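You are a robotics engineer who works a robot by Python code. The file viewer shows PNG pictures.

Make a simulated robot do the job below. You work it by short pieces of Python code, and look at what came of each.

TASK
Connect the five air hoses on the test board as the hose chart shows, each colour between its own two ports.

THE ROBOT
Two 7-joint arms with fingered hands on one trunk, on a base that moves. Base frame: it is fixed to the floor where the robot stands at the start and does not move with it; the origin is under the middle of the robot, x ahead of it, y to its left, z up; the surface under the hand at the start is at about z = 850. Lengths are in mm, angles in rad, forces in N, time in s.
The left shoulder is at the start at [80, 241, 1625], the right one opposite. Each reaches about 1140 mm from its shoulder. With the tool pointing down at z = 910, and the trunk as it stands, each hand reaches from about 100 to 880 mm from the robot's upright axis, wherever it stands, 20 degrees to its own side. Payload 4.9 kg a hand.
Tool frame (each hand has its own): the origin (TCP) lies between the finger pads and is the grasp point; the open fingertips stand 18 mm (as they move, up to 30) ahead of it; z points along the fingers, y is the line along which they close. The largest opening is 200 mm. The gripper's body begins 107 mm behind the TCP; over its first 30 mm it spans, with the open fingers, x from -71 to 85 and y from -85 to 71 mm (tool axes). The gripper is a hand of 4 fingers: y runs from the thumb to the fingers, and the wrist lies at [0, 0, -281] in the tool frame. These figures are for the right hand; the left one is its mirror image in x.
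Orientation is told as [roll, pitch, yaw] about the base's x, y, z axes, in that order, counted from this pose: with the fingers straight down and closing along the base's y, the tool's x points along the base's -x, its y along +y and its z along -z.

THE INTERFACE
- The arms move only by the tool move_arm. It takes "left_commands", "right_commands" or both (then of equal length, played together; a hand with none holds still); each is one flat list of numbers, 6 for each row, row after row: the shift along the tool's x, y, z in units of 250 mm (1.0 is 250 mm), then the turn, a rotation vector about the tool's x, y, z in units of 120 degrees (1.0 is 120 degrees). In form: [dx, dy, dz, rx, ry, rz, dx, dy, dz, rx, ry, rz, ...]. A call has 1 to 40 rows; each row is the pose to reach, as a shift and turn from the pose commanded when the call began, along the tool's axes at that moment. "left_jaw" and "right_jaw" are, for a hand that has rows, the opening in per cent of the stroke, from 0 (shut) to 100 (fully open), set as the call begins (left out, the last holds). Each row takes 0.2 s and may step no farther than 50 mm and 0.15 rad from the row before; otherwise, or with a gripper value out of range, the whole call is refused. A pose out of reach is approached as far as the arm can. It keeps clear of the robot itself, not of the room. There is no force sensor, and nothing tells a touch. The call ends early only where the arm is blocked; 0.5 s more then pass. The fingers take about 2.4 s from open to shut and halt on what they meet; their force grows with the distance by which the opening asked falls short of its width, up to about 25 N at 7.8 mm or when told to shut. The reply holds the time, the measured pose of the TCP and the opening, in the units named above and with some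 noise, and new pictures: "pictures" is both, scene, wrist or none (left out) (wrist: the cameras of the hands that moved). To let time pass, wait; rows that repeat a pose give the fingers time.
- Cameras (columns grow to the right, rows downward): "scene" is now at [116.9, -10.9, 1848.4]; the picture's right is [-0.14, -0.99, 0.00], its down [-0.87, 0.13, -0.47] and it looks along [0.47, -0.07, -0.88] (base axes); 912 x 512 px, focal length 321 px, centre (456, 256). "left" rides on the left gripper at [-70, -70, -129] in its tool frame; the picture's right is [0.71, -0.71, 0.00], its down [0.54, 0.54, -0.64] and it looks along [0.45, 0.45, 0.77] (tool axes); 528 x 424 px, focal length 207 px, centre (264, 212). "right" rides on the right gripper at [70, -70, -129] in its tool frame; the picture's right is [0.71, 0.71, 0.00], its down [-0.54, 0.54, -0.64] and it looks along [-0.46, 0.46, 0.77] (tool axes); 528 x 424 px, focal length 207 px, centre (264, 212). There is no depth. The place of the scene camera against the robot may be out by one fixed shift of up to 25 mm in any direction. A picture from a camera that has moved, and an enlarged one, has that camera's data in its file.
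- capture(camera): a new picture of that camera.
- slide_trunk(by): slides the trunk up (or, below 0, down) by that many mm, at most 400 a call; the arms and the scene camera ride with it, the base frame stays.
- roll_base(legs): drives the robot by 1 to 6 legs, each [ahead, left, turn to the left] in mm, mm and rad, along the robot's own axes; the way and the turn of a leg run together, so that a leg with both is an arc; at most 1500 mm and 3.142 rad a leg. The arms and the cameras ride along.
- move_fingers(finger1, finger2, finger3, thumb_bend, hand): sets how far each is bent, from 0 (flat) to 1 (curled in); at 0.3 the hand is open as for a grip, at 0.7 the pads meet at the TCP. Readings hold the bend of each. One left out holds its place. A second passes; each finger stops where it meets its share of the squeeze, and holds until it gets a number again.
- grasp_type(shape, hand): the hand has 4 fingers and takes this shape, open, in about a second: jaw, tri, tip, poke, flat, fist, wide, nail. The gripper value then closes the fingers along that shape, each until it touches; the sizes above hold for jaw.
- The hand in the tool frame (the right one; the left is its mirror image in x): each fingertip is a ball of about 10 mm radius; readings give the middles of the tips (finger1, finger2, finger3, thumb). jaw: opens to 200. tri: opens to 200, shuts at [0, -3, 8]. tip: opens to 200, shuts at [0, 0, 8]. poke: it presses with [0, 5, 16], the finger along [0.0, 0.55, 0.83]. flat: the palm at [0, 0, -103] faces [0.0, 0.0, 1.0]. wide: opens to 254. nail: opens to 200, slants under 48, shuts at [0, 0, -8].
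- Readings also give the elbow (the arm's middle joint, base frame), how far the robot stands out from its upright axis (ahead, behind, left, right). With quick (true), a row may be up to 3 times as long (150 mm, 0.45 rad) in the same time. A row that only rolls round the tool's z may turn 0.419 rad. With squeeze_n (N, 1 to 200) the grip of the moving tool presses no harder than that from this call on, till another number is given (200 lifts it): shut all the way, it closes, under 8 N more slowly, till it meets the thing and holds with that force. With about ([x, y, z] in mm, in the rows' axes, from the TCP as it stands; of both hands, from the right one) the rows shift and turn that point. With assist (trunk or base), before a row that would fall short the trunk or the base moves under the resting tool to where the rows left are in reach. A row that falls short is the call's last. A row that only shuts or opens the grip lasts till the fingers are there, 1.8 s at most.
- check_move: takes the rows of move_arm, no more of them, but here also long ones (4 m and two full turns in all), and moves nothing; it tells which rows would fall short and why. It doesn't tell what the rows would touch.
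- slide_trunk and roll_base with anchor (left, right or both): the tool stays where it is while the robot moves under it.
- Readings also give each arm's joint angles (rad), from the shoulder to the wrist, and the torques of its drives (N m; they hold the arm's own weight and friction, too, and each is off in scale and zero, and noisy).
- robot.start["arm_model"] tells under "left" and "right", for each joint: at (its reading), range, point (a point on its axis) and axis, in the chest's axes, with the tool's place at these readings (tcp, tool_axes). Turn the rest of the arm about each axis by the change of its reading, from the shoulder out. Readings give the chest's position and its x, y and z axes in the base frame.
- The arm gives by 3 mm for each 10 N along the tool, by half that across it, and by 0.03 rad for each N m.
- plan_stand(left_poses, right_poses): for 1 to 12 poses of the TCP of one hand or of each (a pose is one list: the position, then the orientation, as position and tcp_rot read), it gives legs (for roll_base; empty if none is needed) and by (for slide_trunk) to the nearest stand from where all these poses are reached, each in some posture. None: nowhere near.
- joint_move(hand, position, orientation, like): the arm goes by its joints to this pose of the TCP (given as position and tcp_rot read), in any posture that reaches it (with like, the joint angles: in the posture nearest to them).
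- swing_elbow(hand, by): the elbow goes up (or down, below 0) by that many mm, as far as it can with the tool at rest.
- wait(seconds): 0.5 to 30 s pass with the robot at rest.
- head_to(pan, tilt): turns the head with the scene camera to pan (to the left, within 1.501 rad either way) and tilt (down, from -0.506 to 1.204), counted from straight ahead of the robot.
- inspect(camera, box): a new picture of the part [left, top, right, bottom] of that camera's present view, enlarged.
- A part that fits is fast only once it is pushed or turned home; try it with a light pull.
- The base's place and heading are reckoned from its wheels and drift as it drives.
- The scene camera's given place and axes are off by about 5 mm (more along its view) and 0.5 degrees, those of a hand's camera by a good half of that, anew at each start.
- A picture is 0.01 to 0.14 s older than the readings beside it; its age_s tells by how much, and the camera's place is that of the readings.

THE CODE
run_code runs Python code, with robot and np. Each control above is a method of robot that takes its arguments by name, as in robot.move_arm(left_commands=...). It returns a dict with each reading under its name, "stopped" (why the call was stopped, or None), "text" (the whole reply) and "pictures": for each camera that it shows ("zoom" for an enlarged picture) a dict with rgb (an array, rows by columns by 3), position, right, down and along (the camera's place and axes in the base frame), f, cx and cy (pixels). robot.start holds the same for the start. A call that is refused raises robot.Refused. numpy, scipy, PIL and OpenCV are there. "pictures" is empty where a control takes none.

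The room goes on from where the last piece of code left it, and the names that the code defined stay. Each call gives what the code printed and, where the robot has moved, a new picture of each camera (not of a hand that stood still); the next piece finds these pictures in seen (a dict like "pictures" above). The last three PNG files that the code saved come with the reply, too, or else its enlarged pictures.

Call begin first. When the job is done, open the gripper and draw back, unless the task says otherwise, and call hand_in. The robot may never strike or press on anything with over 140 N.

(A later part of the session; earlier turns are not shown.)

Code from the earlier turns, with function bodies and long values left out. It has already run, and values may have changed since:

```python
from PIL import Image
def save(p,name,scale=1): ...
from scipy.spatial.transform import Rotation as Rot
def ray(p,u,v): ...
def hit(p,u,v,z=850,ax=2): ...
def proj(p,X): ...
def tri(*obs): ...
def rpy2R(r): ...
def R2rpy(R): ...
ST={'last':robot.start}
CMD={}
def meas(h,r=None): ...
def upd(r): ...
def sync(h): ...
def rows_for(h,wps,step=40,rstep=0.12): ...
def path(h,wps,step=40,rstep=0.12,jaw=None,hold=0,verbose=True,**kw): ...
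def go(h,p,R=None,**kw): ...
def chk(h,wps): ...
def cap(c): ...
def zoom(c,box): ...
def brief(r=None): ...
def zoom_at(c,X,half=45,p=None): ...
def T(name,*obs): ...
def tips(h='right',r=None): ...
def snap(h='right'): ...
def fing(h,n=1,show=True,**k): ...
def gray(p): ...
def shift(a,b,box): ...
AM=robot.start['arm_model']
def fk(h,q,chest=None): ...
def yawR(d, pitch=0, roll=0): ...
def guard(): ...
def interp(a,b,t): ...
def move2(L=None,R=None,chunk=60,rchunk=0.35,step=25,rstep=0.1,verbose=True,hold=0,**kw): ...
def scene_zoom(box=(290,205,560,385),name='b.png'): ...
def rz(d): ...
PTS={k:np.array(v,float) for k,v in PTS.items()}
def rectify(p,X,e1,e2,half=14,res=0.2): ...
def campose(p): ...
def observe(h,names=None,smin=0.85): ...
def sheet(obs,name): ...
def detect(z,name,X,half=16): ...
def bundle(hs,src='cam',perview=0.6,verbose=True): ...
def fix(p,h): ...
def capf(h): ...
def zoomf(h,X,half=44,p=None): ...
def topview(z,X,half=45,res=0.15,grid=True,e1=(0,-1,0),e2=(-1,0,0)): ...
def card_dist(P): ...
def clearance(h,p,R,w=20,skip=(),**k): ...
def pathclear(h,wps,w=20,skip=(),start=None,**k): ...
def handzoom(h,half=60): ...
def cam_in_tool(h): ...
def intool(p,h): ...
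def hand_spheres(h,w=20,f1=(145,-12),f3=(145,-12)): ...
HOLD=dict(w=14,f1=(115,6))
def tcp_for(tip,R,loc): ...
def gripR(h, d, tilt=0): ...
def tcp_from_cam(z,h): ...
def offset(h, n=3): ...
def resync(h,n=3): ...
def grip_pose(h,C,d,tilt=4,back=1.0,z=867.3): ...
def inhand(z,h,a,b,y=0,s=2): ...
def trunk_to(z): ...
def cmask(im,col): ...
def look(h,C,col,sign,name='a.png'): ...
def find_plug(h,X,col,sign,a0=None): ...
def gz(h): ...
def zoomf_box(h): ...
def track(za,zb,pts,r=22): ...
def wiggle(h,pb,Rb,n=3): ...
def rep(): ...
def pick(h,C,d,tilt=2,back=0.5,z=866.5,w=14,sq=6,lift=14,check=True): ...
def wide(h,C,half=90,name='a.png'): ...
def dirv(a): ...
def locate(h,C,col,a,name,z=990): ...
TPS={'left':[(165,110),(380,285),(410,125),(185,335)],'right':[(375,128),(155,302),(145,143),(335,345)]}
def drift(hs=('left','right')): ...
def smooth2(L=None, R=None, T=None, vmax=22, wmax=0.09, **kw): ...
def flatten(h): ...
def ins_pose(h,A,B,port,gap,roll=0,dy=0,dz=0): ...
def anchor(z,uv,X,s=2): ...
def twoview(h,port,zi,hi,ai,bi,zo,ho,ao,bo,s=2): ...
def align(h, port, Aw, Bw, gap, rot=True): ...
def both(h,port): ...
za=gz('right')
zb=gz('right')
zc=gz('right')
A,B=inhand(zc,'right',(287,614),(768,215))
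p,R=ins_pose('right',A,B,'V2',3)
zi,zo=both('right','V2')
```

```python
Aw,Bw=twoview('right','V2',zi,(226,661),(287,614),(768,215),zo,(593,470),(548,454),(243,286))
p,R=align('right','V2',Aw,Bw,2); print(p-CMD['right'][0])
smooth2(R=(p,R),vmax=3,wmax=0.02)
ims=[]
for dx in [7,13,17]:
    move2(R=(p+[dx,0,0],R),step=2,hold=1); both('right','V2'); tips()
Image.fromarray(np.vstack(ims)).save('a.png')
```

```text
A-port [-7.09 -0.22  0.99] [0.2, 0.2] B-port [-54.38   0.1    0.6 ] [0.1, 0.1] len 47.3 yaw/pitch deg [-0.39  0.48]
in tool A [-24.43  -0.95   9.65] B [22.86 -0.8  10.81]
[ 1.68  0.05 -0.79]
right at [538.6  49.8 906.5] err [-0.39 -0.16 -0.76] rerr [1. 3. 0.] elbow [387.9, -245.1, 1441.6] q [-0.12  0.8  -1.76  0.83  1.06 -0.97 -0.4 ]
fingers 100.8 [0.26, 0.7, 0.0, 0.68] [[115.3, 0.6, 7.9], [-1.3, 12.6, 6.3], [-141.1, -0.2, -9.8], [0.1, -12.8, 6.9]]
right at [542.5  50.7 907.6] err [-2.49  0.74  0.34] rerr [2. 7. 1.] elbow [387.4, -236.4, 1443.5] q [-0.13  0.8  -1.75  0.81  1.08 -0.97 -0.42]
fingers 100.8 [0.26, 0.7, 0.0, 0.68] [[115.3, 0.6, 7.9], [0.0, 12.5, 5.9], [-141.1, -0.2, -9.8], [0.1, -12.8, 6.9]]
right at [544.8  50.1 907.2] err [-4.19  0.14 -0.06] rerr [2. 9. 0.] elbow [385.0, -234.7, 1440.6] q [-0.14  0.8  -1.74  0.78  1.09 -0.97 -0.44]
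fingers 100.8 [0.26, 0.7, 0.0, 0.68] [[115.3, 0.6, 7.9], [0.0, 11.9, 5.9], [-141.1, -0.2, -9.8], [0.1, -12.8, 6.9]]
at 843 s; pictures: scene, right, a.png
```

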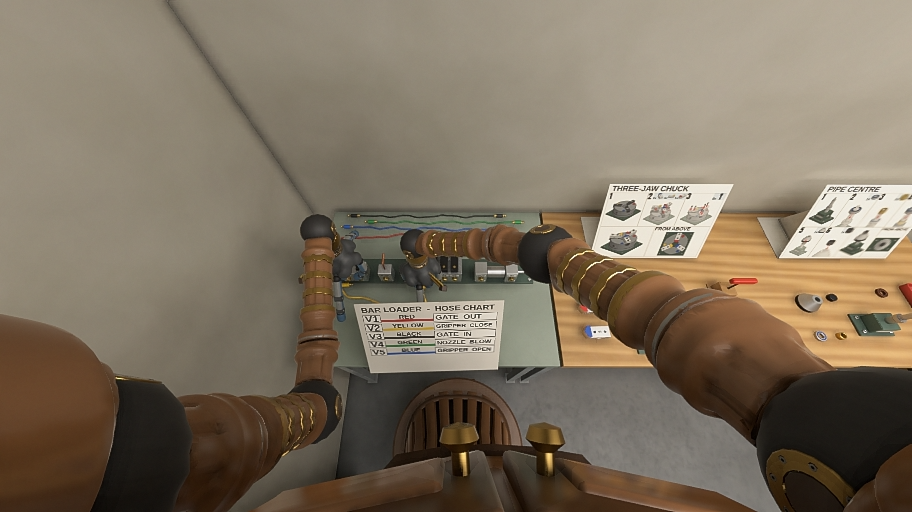

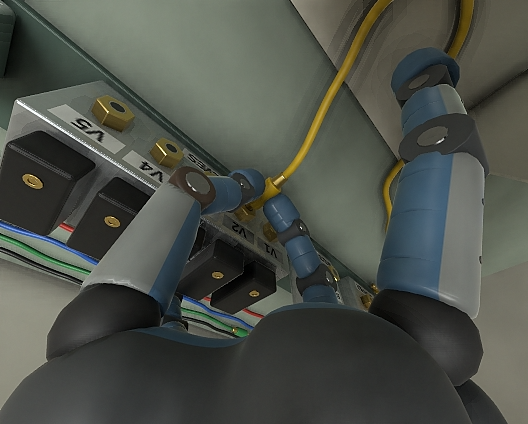

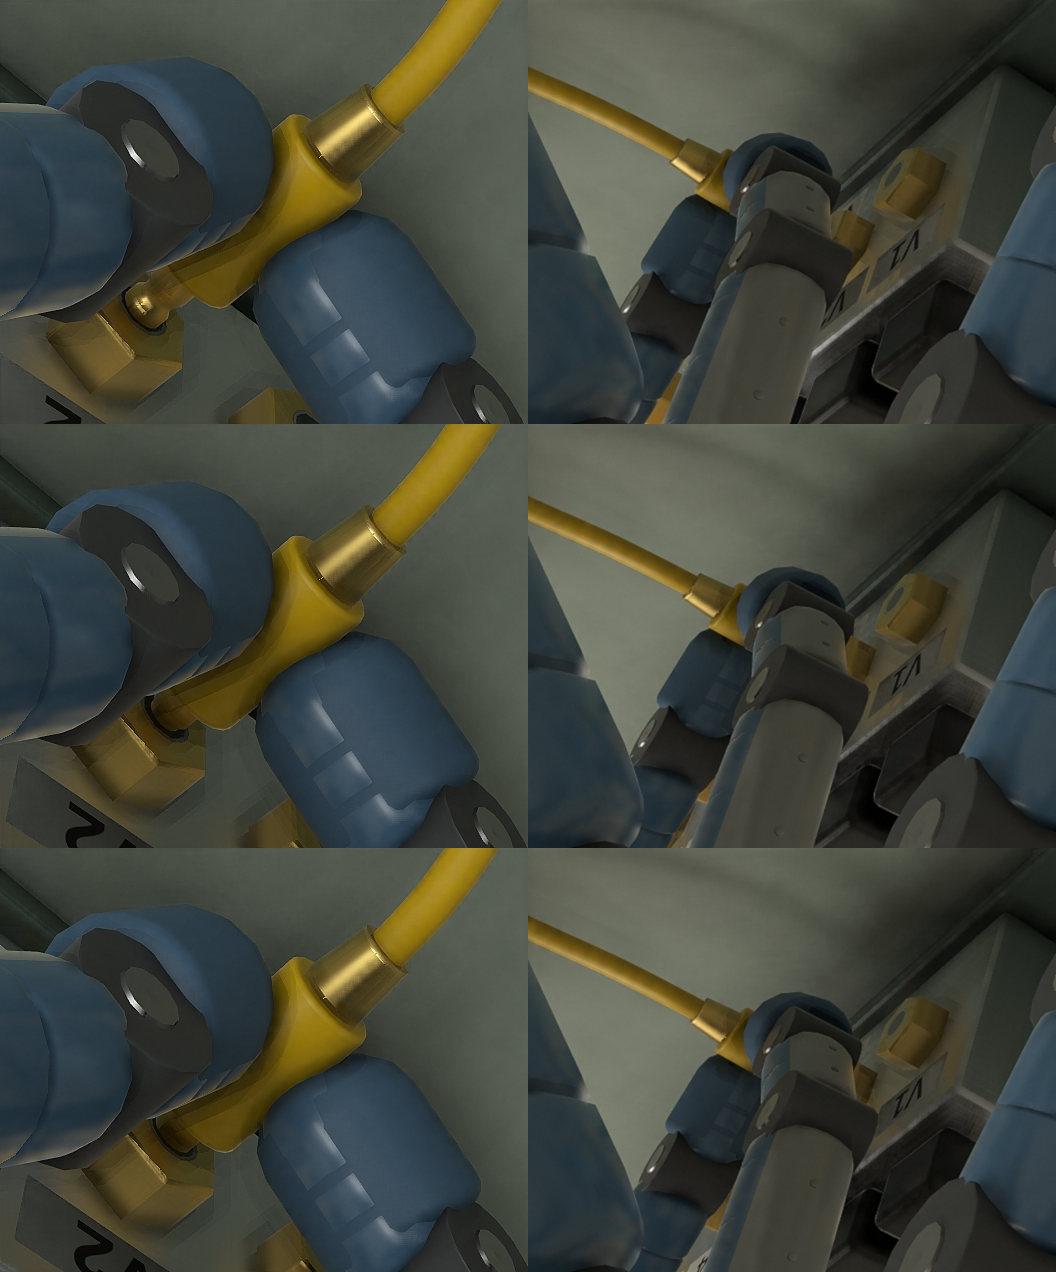

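```python
ims=[]
for dx in [19.5,22]:
    r=move2(R=(p+[dx,0,0],R),step=1.5,hold=1); both('right','V2'); tips(); print(r['right_joint torques'],r['chest position'])
Image.fromarray(np.vstack(ims)).save('a.png')
```

```text
right at [544.9  51.3 906.3] err [-6.59  1.34 -0.96] rerr [ 2. 10.  0.] elbow [389.1, -233.6, 1443.8] q [-0.14  0.8  -1.74  0.78  1.09 -0.97 -0.44]
fingers 100.8 [0.26, 0.7, 0.0, 0.68] [[115.3, 0.6, 7.9], [1.0, 12.4, 5.9], [-141.1, -0.2, -9.8], [0.1, -12.8, 6.9]]
[3.92, 38.86, 6.7, 5.73, -1.85, 2.09, -0.29] [2.6, -77.1, 1758.8]
right at [547.7  50.5 908.5] err [-6.29  0.54  1.24] rerr [2. 8. 0.] elbow [388.7, -235.5, 1448.4] q [-0.14  0.81 -1.73  0.77  1.09 -0.97 -0.45]
fingers 100.7 [0.26, 0.71, 0.0, 0.68] [[115.3, 0.6, 7.9], [3.5, 9.7, 5.4], [-141.1, -0.2, -9.8], [0.1, -11.7, 8.1]]
[3.88, 36.22, 4.73, 5.41, -1.77, 1.89, -0.23] [2.6, -77.0, 1758.9]
at 845 s; pictures: scene, right, a.png
```

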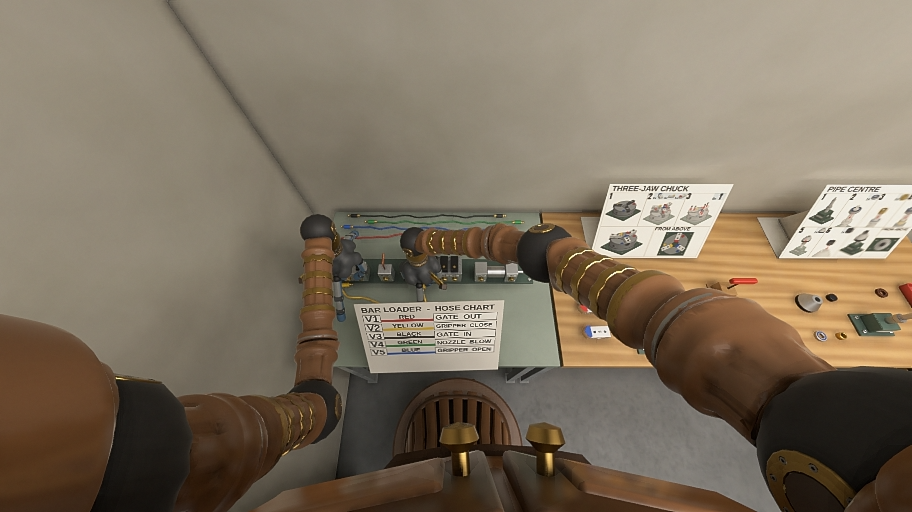

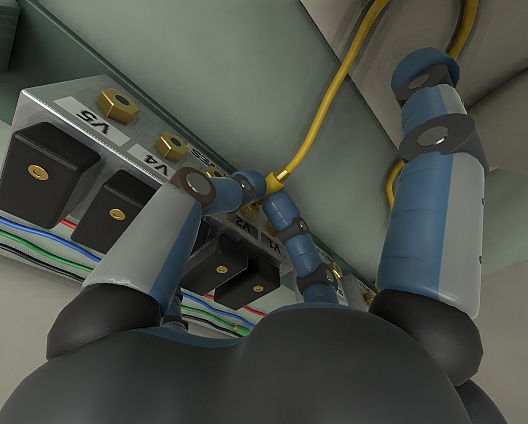

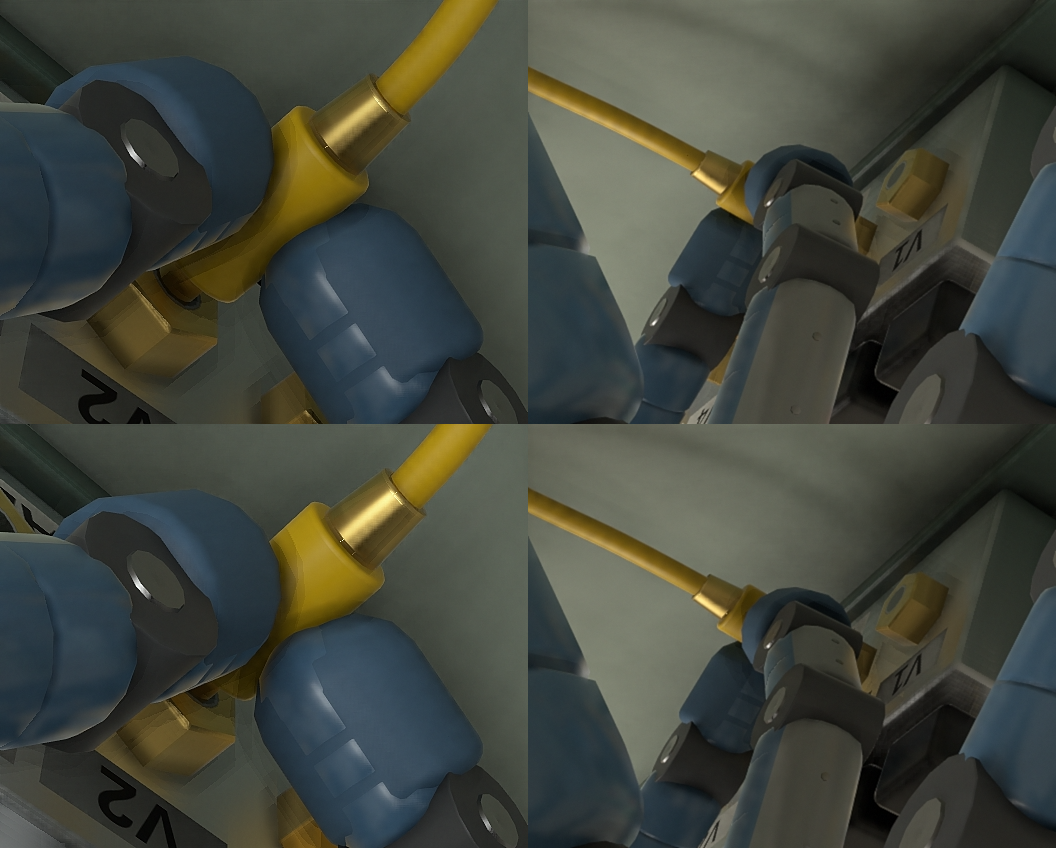

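```python
ims=[]
for dx in [15.5,12.5]:
    r=move2(R=(p+[dx,0,0],R),step=1.5,hold=2); both('right','V2'); tips(); print(r['right_joint torques'],r['chest position'])
Image.fromarray(np.vstack(ims)).save('a.png')
```

```text
right at [547.8  50.1 909. ] err [0.31 0.14 1.74] rerr [1. 5. 0.] elbow [389.1, -237.0, 1445.7] q [-0.13  0.8  -1.74  0.79  1.08 -0.97 -0.43]
fingers 100.7 [0.26, 0.71, 0.0, 0.68] [[115.3, 0.6, 7.9], [1.6, 10.0, 5.6], [-141.1, -0.2, -9.8], [-0.1, -12.4, 5.4]]
[-0.03, 28.31, 3.76, 8.44, -0.13, 0.58, -0.17] [4.5, -76.4, 1758.8]
right at [546.4  50.5 911.1] err [1.91 0.54 3.84] rerr [ 4. -0.  1.] elbow [388.7, -241.7, 1443.4] q [-0.12  0.8  -1.74  0.82  1.06 -0.98 -0.42]
fingers 100.6 [0.26, 0.71, 0.0, 0.67] [[115.3, 0.6, 7.9], [0.4, 8.6, 5.0], [-141.1, -0.2, -9.8], [0.6, -7.3, 4.4]]
[0.89, 24.52, 2.23, 8.21, 0.39, -0.27, -0.19] [4.4, -76.2, 1758.8]
at 847 s; pictures: scene, right, a.png
```

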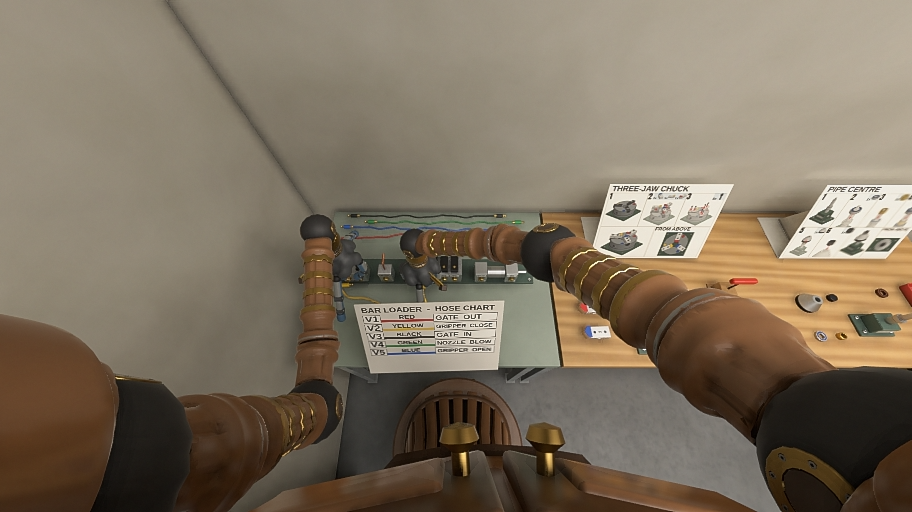

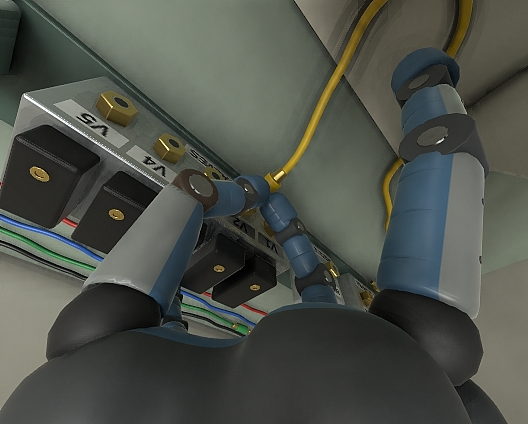

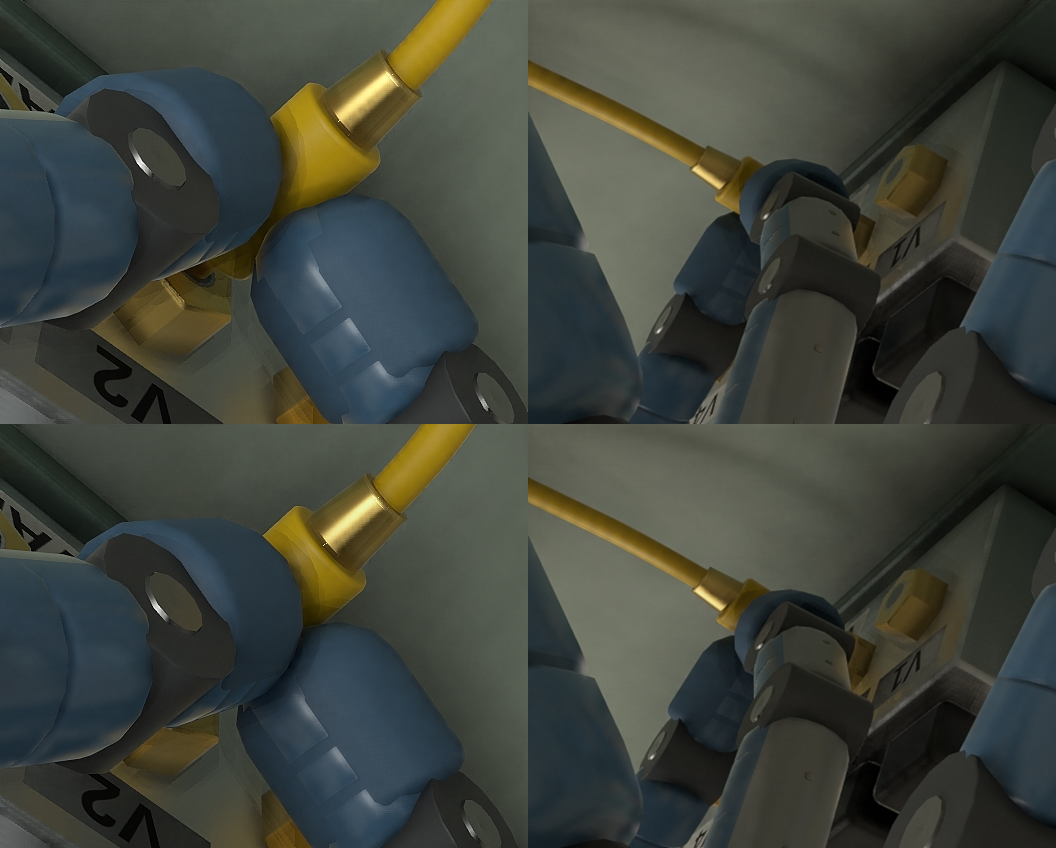

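```python
fing('right',2,finger2=0.645,thumb_bend=0.635)
move2(R=(p+[12,0,22],R),step=5,hold=2); upd(robot.wait(seconds=0.5))
zi=zoomf('right',PTS['V2']-[15,0,0],44); zo=zoomf('left',PTS['V2']-[15,0,0],44)
save(zi,'a.png',2); save(zo,'b.png',2)
save(dict(rgb=np.hstack([topview(zi,PTS['V2']-[15,0,0],35,0.125),topview(zo,PTS['V2']-[15,0,0],35,0.125)])),'c.png')
```

```text
fingers 103.7 [0.26, 0.64, 0.0, 0.63] [[115.3, 0.6, 7.9], [0.4, 25.0, 8.3], [-141.1, -0.2, -9.8], [-0.3, -27.6, 7.8]]
right at [543.6  51.1 928.6] err [-0.39  1.14 -0.66] rerr [5. 3. 1.] elbow [397.9, -255.8, 1446.6] q [-0.06  0.82 -1.76  0.92  1.03 -1.02 -0.37]
at 852 s; pictures: scene, right, a.png, b.png, c.png
```

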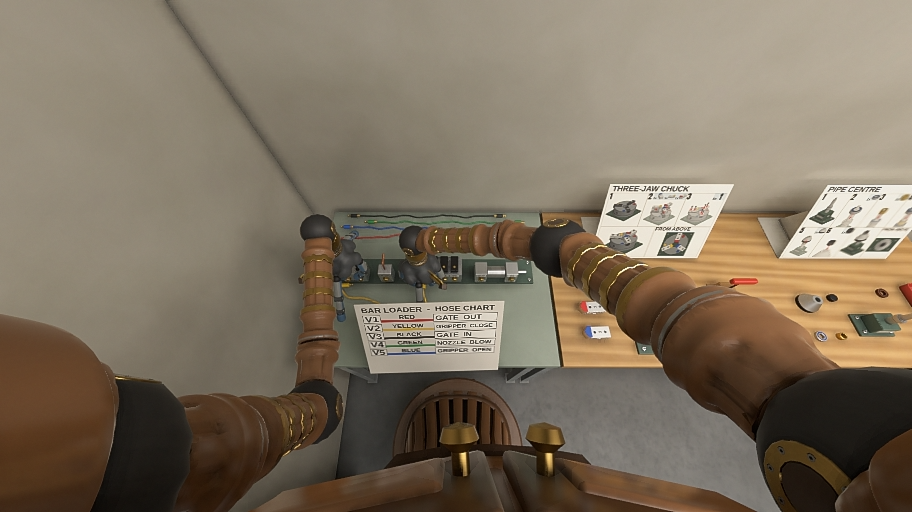

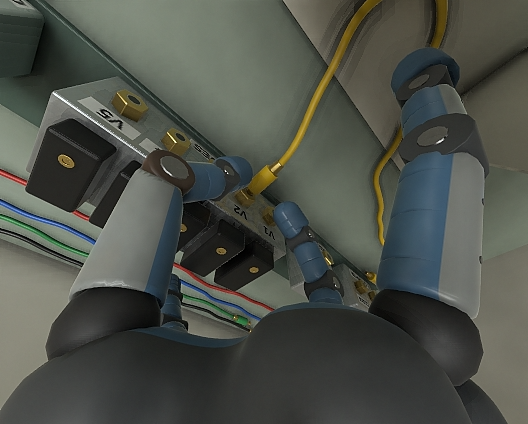

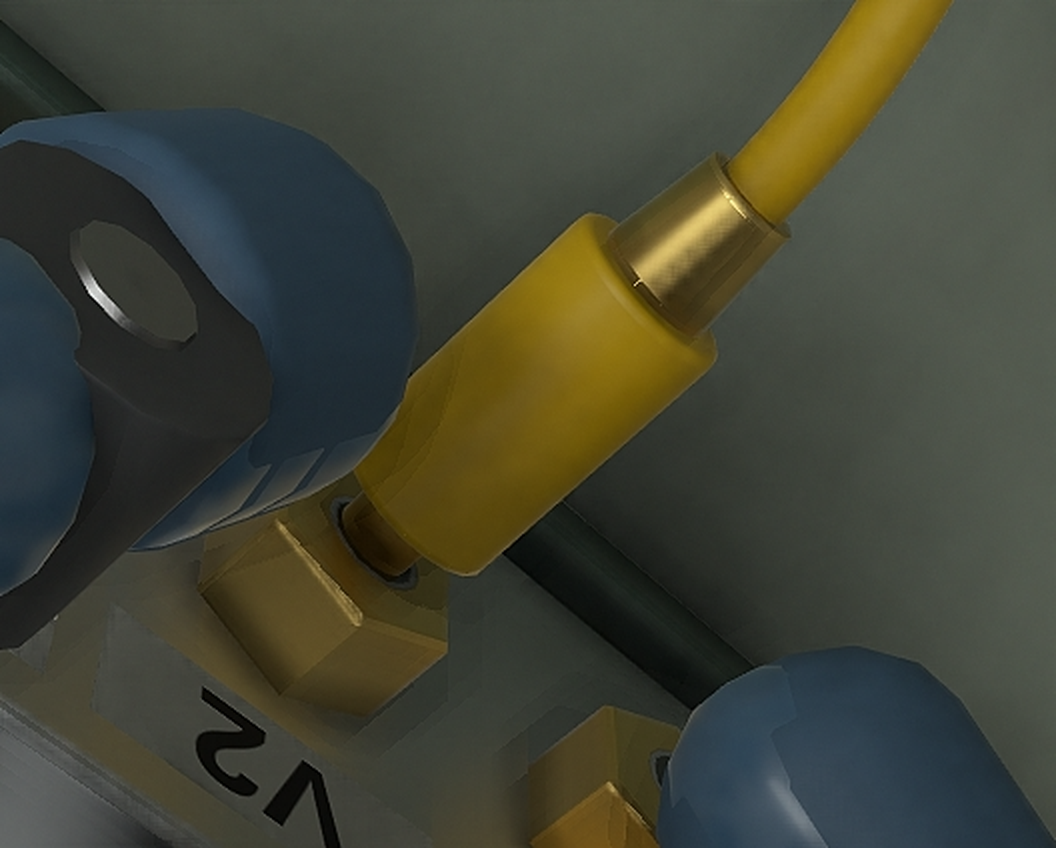

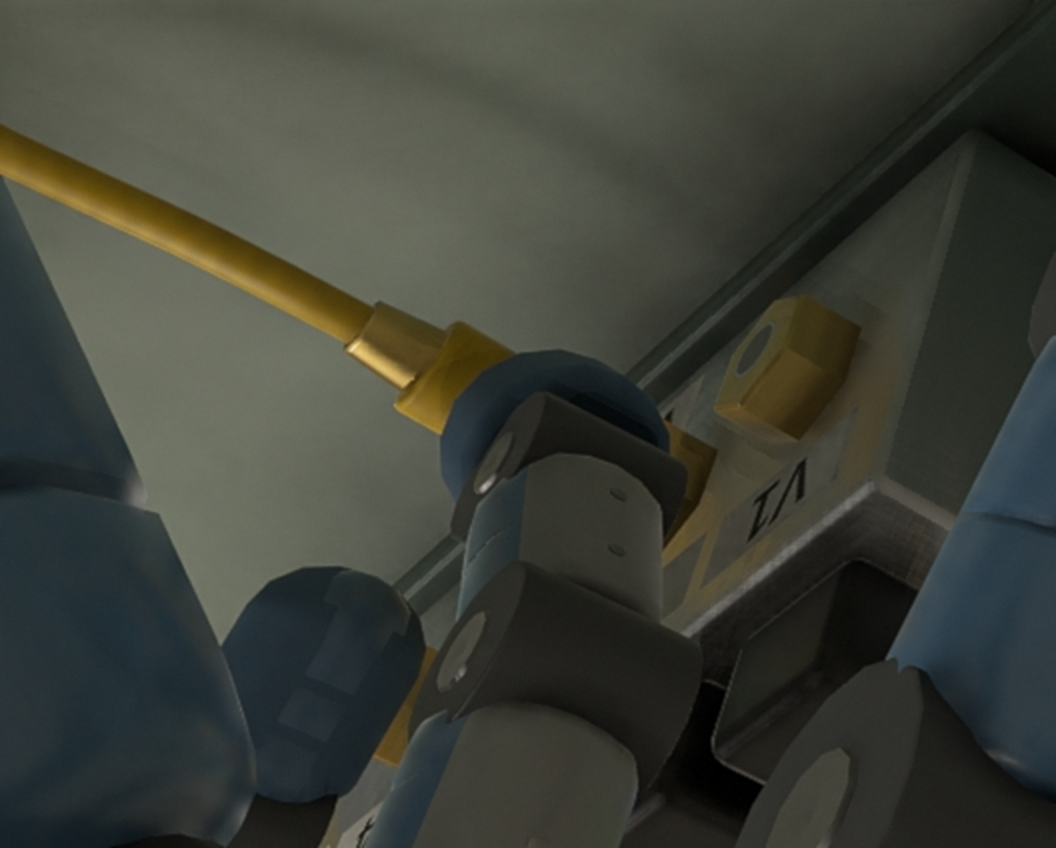

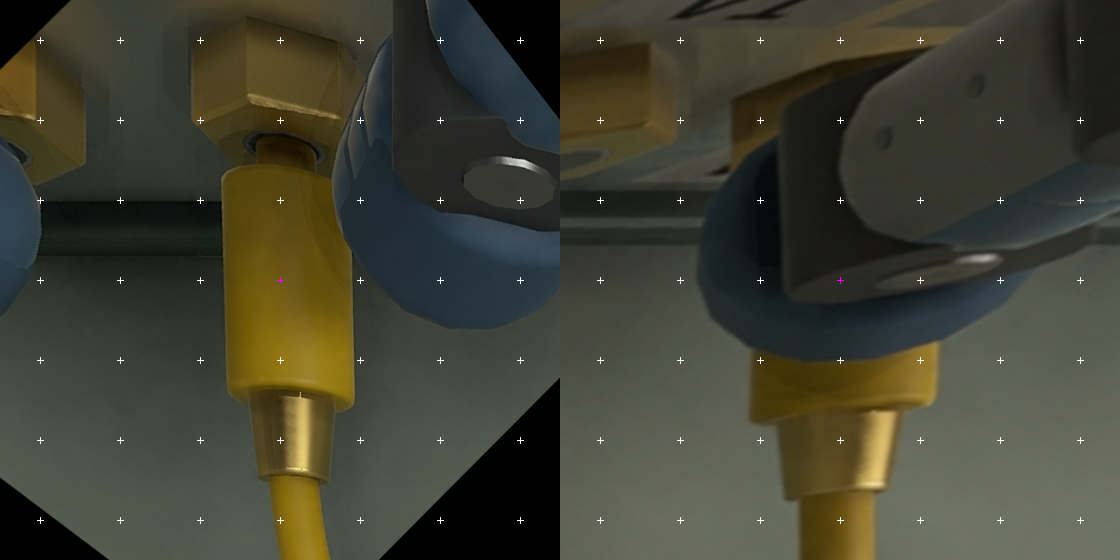

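```python
def fx(h,tq0,r=None):
    r=r or ST['last']; q=r[h+'_joint angles']; m=AM[h]; R_=np.eye(3); t=np.zeros(3); J=[]; ax=[]; ps=[]
    for i in range(7):
        p_=np.array(m['point'][i]); a=np.array(m['axis'][i]); a=a/np.linalg.norm(a); ps.append(R_@p_+t); ax.append(R_@a)
        Ri=Rot.from_rotvec(a*(q[i]-m['at'][i])).as_matrix(); t=t+R_@(p_-Ri@p_); R_=R_@Ri
    tcp=R_@np.array([*m['tcp']])+t
    J=np.array([np.cross(ax[i],tcp-ps[i])/1000 for i in range(7)]); d=np.array(r[h+'_joint torques'])-tq0
    W=1/np.array([1.0,2.0,1.2,1.0,0.15,0.12,1]); return np.linalg.lstsq(J*W[:,None],d*W,rcond=None)[0]
def tq(h,n=2):
    T_=[]
    for i in range(n): T_.append(upd(robot.wait(seconds=0.5))[h+'_joint torques'])
    return np.mean(T_,0)
def shoulder_pose(h,port,xs,tilt=10,roll=0):
    R=yawR(-180 if h=='left' else 0,pitch=-tilt,roll=roll); return np.array([xs,PTS[port][1],896.0])-R@[0,0,8.5],R
ps,Rs=shoulder_pose('right','V2',522)
print(pathclear('right',[(ps+[0,0,25],Rs),(ps,Rs),(ps+[8,0,0],Rs)],w=22,f1=(115,6)))
move2(R=(ps+[0,0,30],Rs),step=6,rstep=0.04,right_jaw=11,squeeze_n=25,hold=5); tips(); print(resync('right',2))
move2(R=(ps,Rs),step=5,hold=1); t0=tq('right')
go('right',ps,Rs,jaw=0,hold=4,verbose=False); tips()
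ims=[]; both('right','V2')
for dx in [5,9,13]:
    move2(R=(ps+[dx,0,0],Rs),step=2,hold=1,verbose=False); both('right','V2'); print(dx,meas('right')[0]-CMD['right'][0],'F',fx('right',t0)); tips()
Image.fromarray(np.vstack(ims[:2])).save('a.png'); Image.fromarray(np.vstack(ims[2:])).save('b.png')
```

```text
[(2.5, 'coil', np.str_('f3')), (12.7, 'man', np.str_('f3')), (18.0, 'table', np.str_('f1')), (24.1, 'card', np.str_('cam'))]
right at [520.7  51.4 934.1] err [ 0.18  1.49 -0.27] rerr [5. 3. 1.] elbow [397.6, -288.8, 1441.2] q [ 0.03  0.81 -1.92  1.17  0.7  -1.03 -0.02]
tip 21.9 [0.0, 0.66, 0.0, 0.65] [[146.5, 0.0, -13.8], [0.2, 20.6, 7.5], [-145.5, 0.2, -12.5], [0.4, -21.2, 8.7]]
(array([ 1.1 ,  1.1 , -0.53]), array([ 0.01,  0.  , -0.  ]))
right at [519.2  48.6 904.8] err [-1.32 -1.31  0.43] rerr [-3.  1. -1.] elbow [385.3, -274.2, 1433.2] q [-0.02  0.78 -1.91  1.06  0.71 -0.97 -0.03]
tip 0.3 [0.13, 0.69, 0.0, 0.7] [[133.6, -0.4, -4.1], [0.1, 10.8, 9.1], [-140.2, 0.6, -9.0], [-0.1, -11.3, 9.2]]
5 [-5.32  0.49  1.43] F [ 5.94 -0.94 -5.06]
tip 0.3 [0.11, 0.69, 0.0, 0.7] [[137.2, 0.6, -5.9], [1.9, 11.1, 8.9], [-142.0, -0.2, -7.7], [-0.1, -11.3, 9.2]]
9 [-5.62 -1.61  2.03] F [ 8.68  0.12 -3.27]
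tip 0.3 [0.11, 0.69, 0.0, 0.7] [[137.2, 0.6, -5.9], [4.8, 10.5, 9.3], [-138.6, -0.6, -7.3], [-0.1, -11.3, 9.2]]
13 [-7.52 -0.81  1.93] F [12.47  1.03 -3.5 ]
tip 0.3 [0.11, 0.69, 0.0, 0.7] [[137.2, 0.6, -5.9], [5.2, 10.4, 8.7], [-138.5, 0.1, -7.4], [-0.1, -11.3, 9.2]]
at 862 s; pictures: scene, right, a.png, b.png
```

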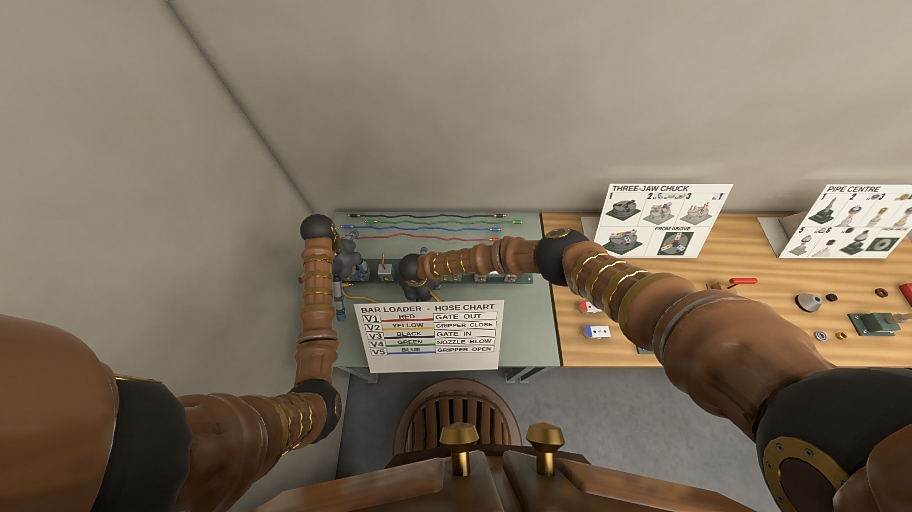

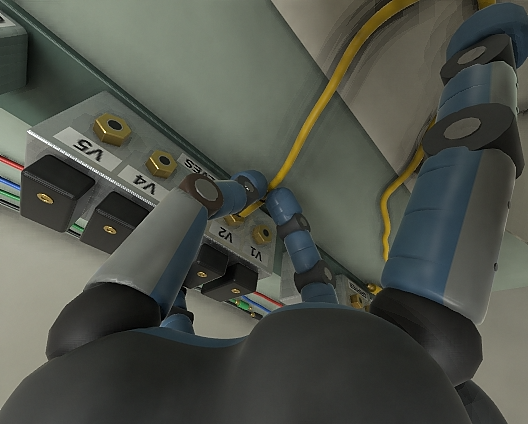

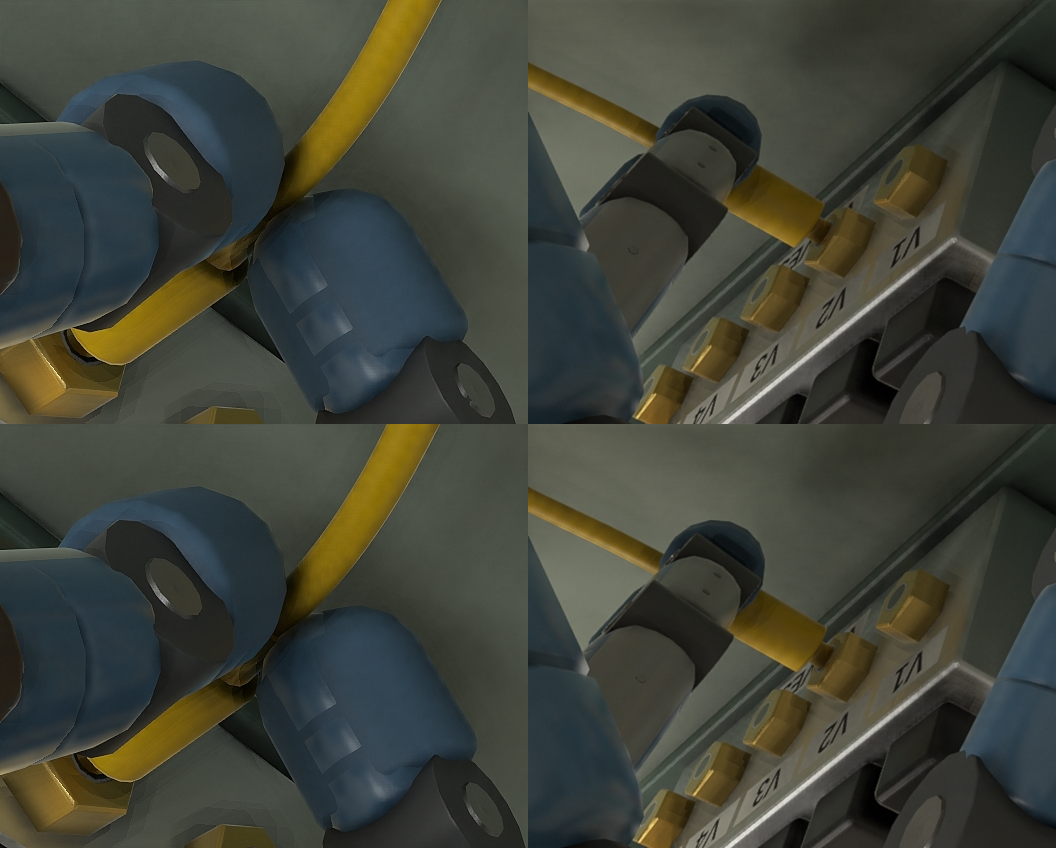

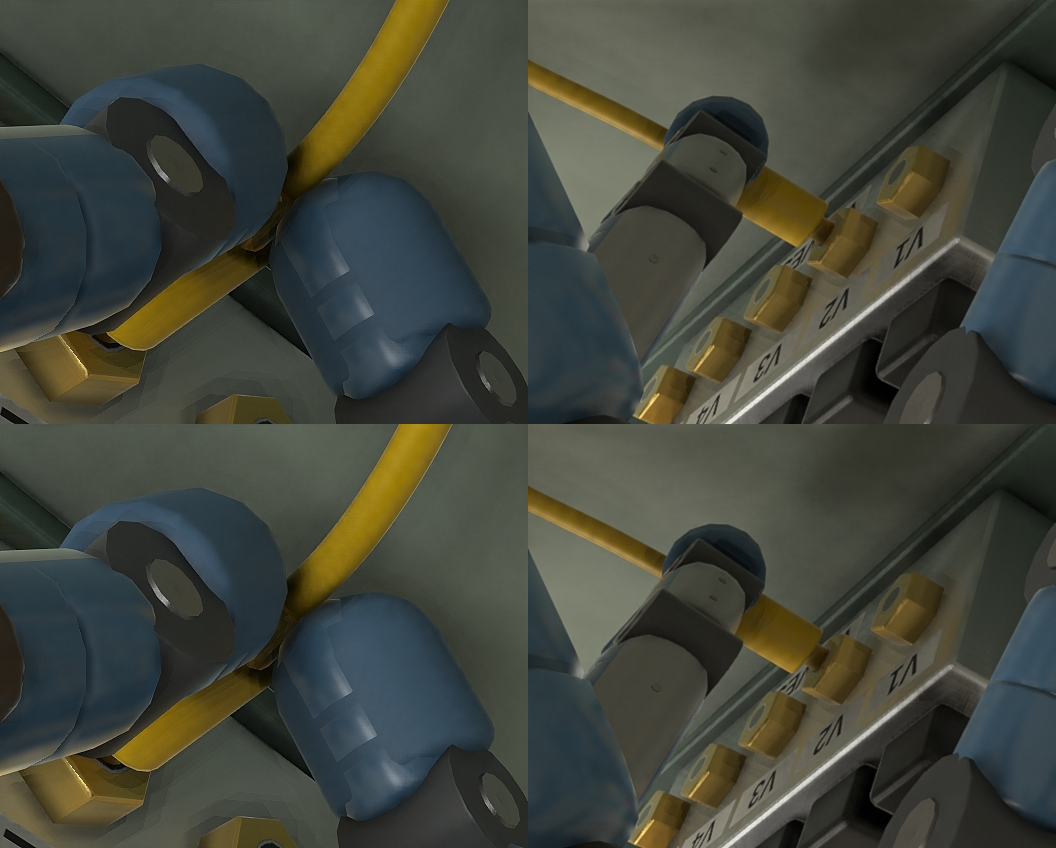

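```python
def gapview(o,port,half=22,res=0.08):
    z=zoomf(o,PTS[port]-[12,0,0],44); return topview(z,PTS[port]-[8,0,0],half,res,grid=False)
G=[gapview('left','V2')]
for dx in [17,21,25]:
    move2(R=(ps+[dx,0,0],Rs),step=2,hold=1,verbose=False); F=fx('right',t0); print(dx,meas('right')[0]-CMD['right'][0],'F',F); tips(); G.append(gapview('left','V2'))
    if F[0]>20: break
Image.fromarray(np.vstack([np.hstack(G[:2]),np.hstack((G[2:]+[G[-1]])[:2])])).save('a.png'); save(gz('right'),'b.png')
```

```text
17 [-12.72  -0.21   1.83] F [18.99  2.66 -6.75]
tip 0.3 [0.11, 0.69, 0.0, 0.7] [[137.2, 0.6, -5.9], [5.2, 10.4, 8.7], [-138.5, 0.1, -7.4], [-0.1, -11.3, 9.2]]
21 [-14.92  -2.31   1.73] F [25.72  3.33 -6.41]
tip 0.3 [0.11, 0.69, 0.0, 0.7] [[137.2, 0.6, -5.9], [6.0, 9.5, 9.4], [-138.5, 0.1, -7.4], [-0.1, -11.3, 9.2]]
at 863 s; pictures: scene, a.png, b.png
```

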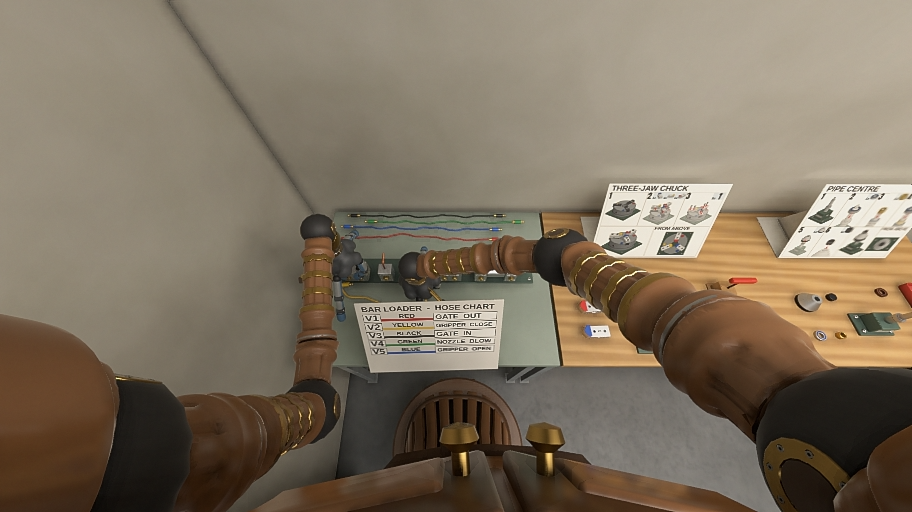

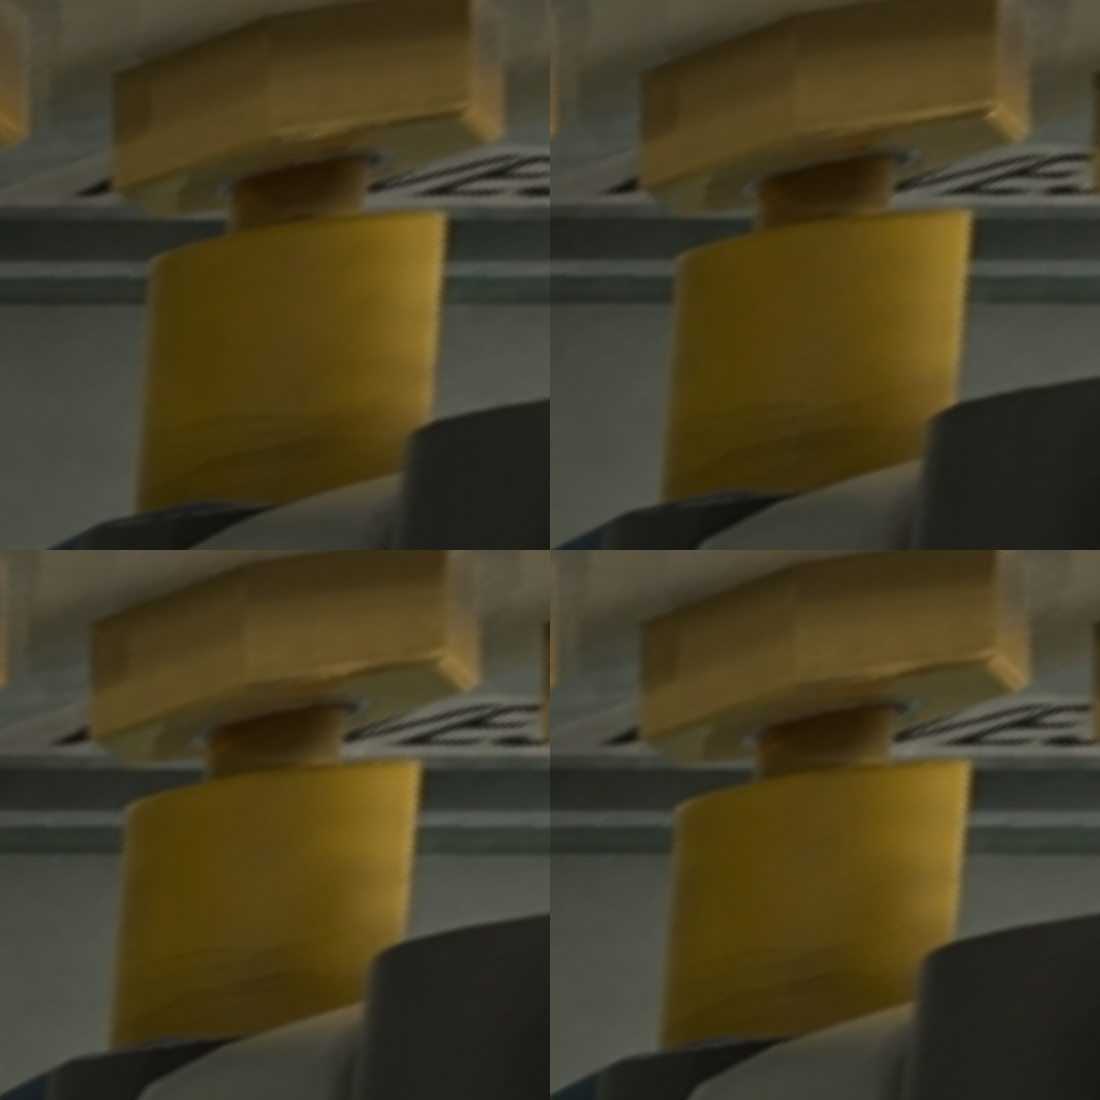

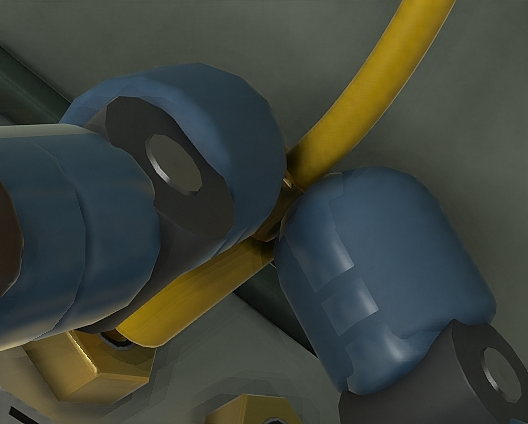

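```python
move2(R=(ps+[1,0,0],Rs),step=4,hold=1,verbose=False)
go('right',CMD['right'][0],jaw=11,hold=5,verbose=False)
pq,Rq=shoulder_pose('right','V2',544,tilt=8)
move2(R=(pq+[0,0,-0.5],Rq),step=4,hold=1); t0=tq('right')
go('right',CMD['right'][0],jaw=0,hold=3,verbose=False); tips()
G=[gapview('left','V2')]; zs_=[gz('right')]
for dx in [-3,-6,-8]:
    move2(R=(pq+[dx,0,-0.5],Rq),step=1.5,hold=1,verbose=False); F=fx('right',t0); print(dx,meas('right')[0]-CMD['right'][0],'F',F); tips(); zs_.append(gz('right'))
    if F[0]<-8: break
move2(R=(pq+[0,0,-0.5],Rq),step=3,hold=1,verbose=False)
go('right',CMD['right'][0],jaw=11,hold=5,verbose=False)
move2(R=(pq+[-5,0,40],Rq),step=8,hold=1,verbose=False)
G.append(gapview('left','V2'))
Image.fromarray(np.hstack([np.asarray(zs_[0]['rgb']),np.asarray(zs_[-1]['rgb'])])).save('a.png'); save(dict(rgb=G[-1]),'b.png')
```

```text
right at [541.5  49.2 904.5] err [-1.32 -0.71  0.58] rerr [-5. -2.  0.] elbow [386.7, -260.0, 1440.3] q [-0.07  0.8  -1.87  0.96  0.81 -0.94 -0.13]
tip 12.9 [0.17, 0.69, 0.15, 0.67] [[128.6, 0.3, 1.2], [0.1, 13.6, 6.9], [-130.5, -0.2, -1.2], [0.1, -13.5, 6.9]]
-3 [ 1.78 -1.11  0.78] F [-4.02 -0.94 -0.39]
tip 12.3 [0.26, 0.69, 0.15, 0.67] [[116.1, 0.0, 5.5], [0.1, 13.6, 6.9], [-130.5, -0.2, -1.2], [0.1, -13.5, 6.9]]
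-6 [2.98 0.39 1.68] F [-7.42 -0.9   0.4 ]
tip 12.3 [0.27, 0.69, 0.14, 0.67] [[115.6, -0.1, 6.4], [-1.6, 13.9, 7.1], [-132.3, -0.1, -2.5], [0.1, -13.5, 6.9]]
-8 [ 2.88 -1.41 -0.22] F [-8.4 -1.8  0.4]
tip 12.3 [0.27, 0.69, 0.13, 0.67] [[115.6, -0.1, 6.4], [-0.2, 13.7, 6.5], [-132.9, 0.0, -2.4], [0.1, -13.5, 6.9]]
at 878 s; pictures: scene, right, a.png, b.png
```

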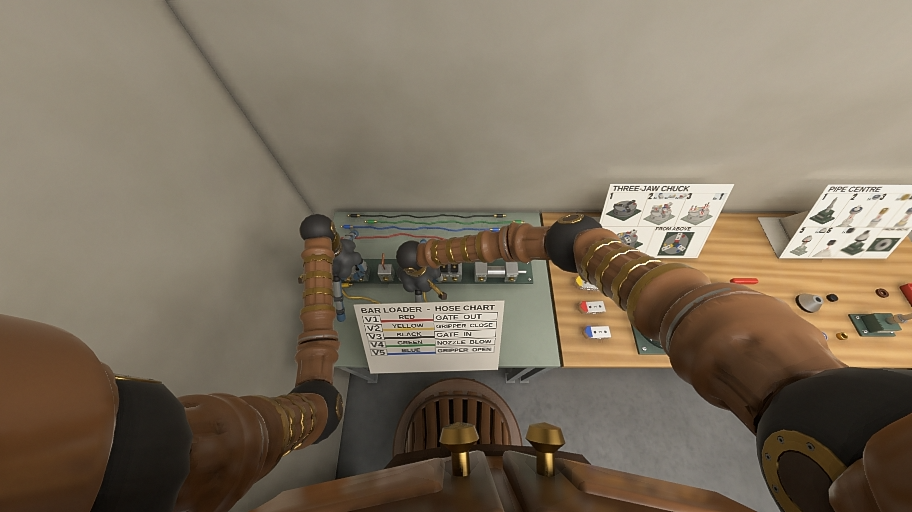

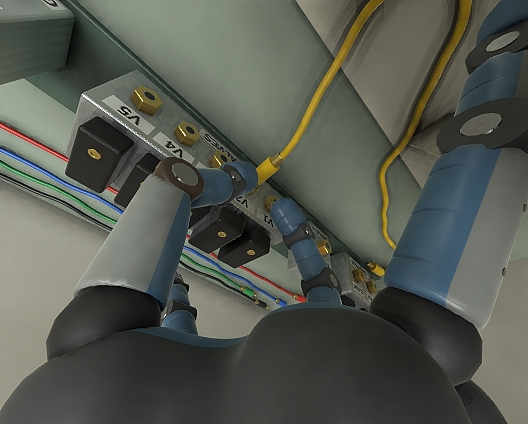

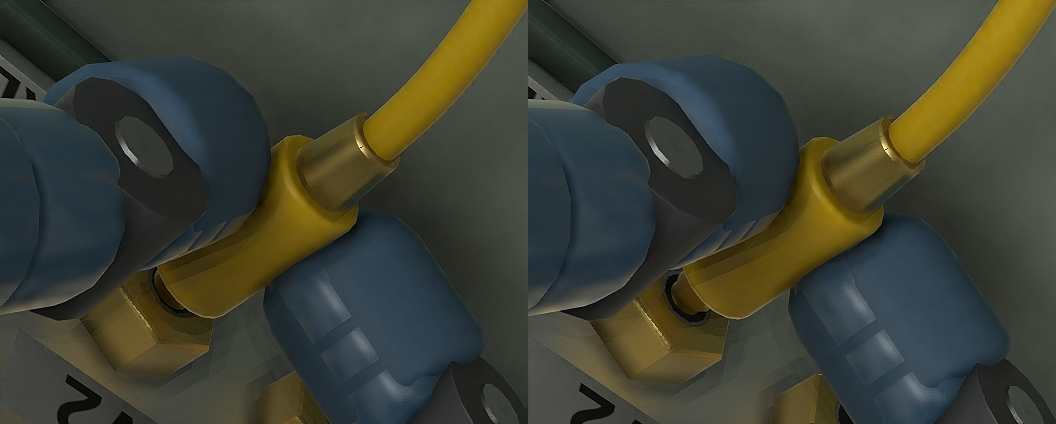

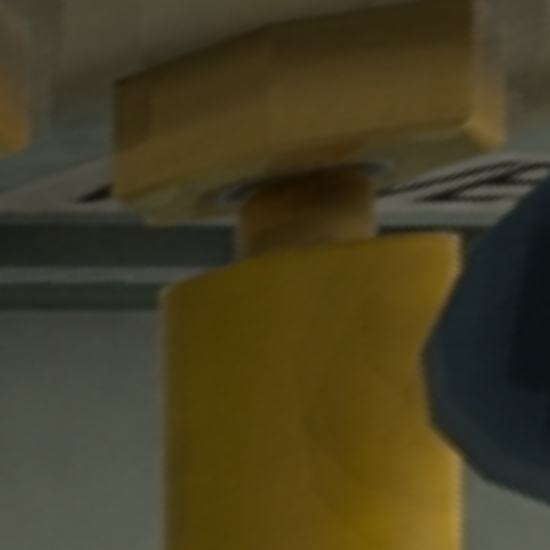

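```python
brief()
```

```text
left_elbow [123.7, 197.1, 1314.1]; right_elbow [404.8, -291.6, 1450.8]; stands out [695.0, 300.0, 452.0, 319.0]; robot x, y, heading [1.8, -81.2, 0.001]; chest position [5.4, -76.6, 1757.7];
at 878 s; pictures: none, as the robot has not moved
```

```python
s=cap('scene'); save(s,'a.png',2)
l=capf('left'); save(l,'b.png',2)
r=capf('right'); save(r,'c.png',2)
print(PTS)
print(CMD)
print(tips('right')); print(tips('left'))
```

```text
{'OPEN': array([562.15, 325.18, 896.  ]), 'CLOSE': array([562.15, 281.26, 896.  ]), 'BLOW': array([562.15, 188.08, 896.  ]), 'V1': array([562.15,  86.9 , 896.  ]), 'V2': array([562.15,  49.91, 896.  ]), 'V3': array([562.15,  12.87, 896.  ]), 'V4': array([562.15, -24.14, 896.  ]), 'V5': array([562.15, -61.12, 896.  ]), 'OUT': array([ 562.15, -157.09,  896.  ]), 'IN': array([ 562.15, -267.09,  896.  ]), 'b1': array([592.66,  86.89, 949.48]), 'b2': array([592.72,  49.88, 949.47]), 'b3': array([592.65,  12.84, 949.55]), 'b4': array([592.62, -24.17, 949.58]), 'b5': array([592.63, -61.19, 949.65])}
{'left': (array([ 535.,  281., 1005.]), array([[ 1.,  0.,  0.],
       [ 0., -1.,  0.],
       [ 0.,  0., -1.]])), 'right': (array([537.82,  49.91, 944.42]), array([[-0.99,  0.  ,  0.14],
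       [ 0.  ,  1.  ,  0.  ],
       [-0.14,  0.  , -0.99]]))}
tip 22.6 [0.0, 0.66, 0.0, 0.65] [[145.3, -0.1, -13.3], [1.3, 20.9, 7.6], [-139.3, 0.0, -7.5], [0.4, -21.1, 8.1]]
None
tip 16.4 [0.0, 0.67, 0.0, 0.67] [[-146.0, 0.0, -14.4], [-0.3, 17.1, 7.5], [144.7, 0.3, -13.3], [-0.3, -18.1, 7.5]]
None
at 878 s; pictures: a.png, b.png, c.png
```

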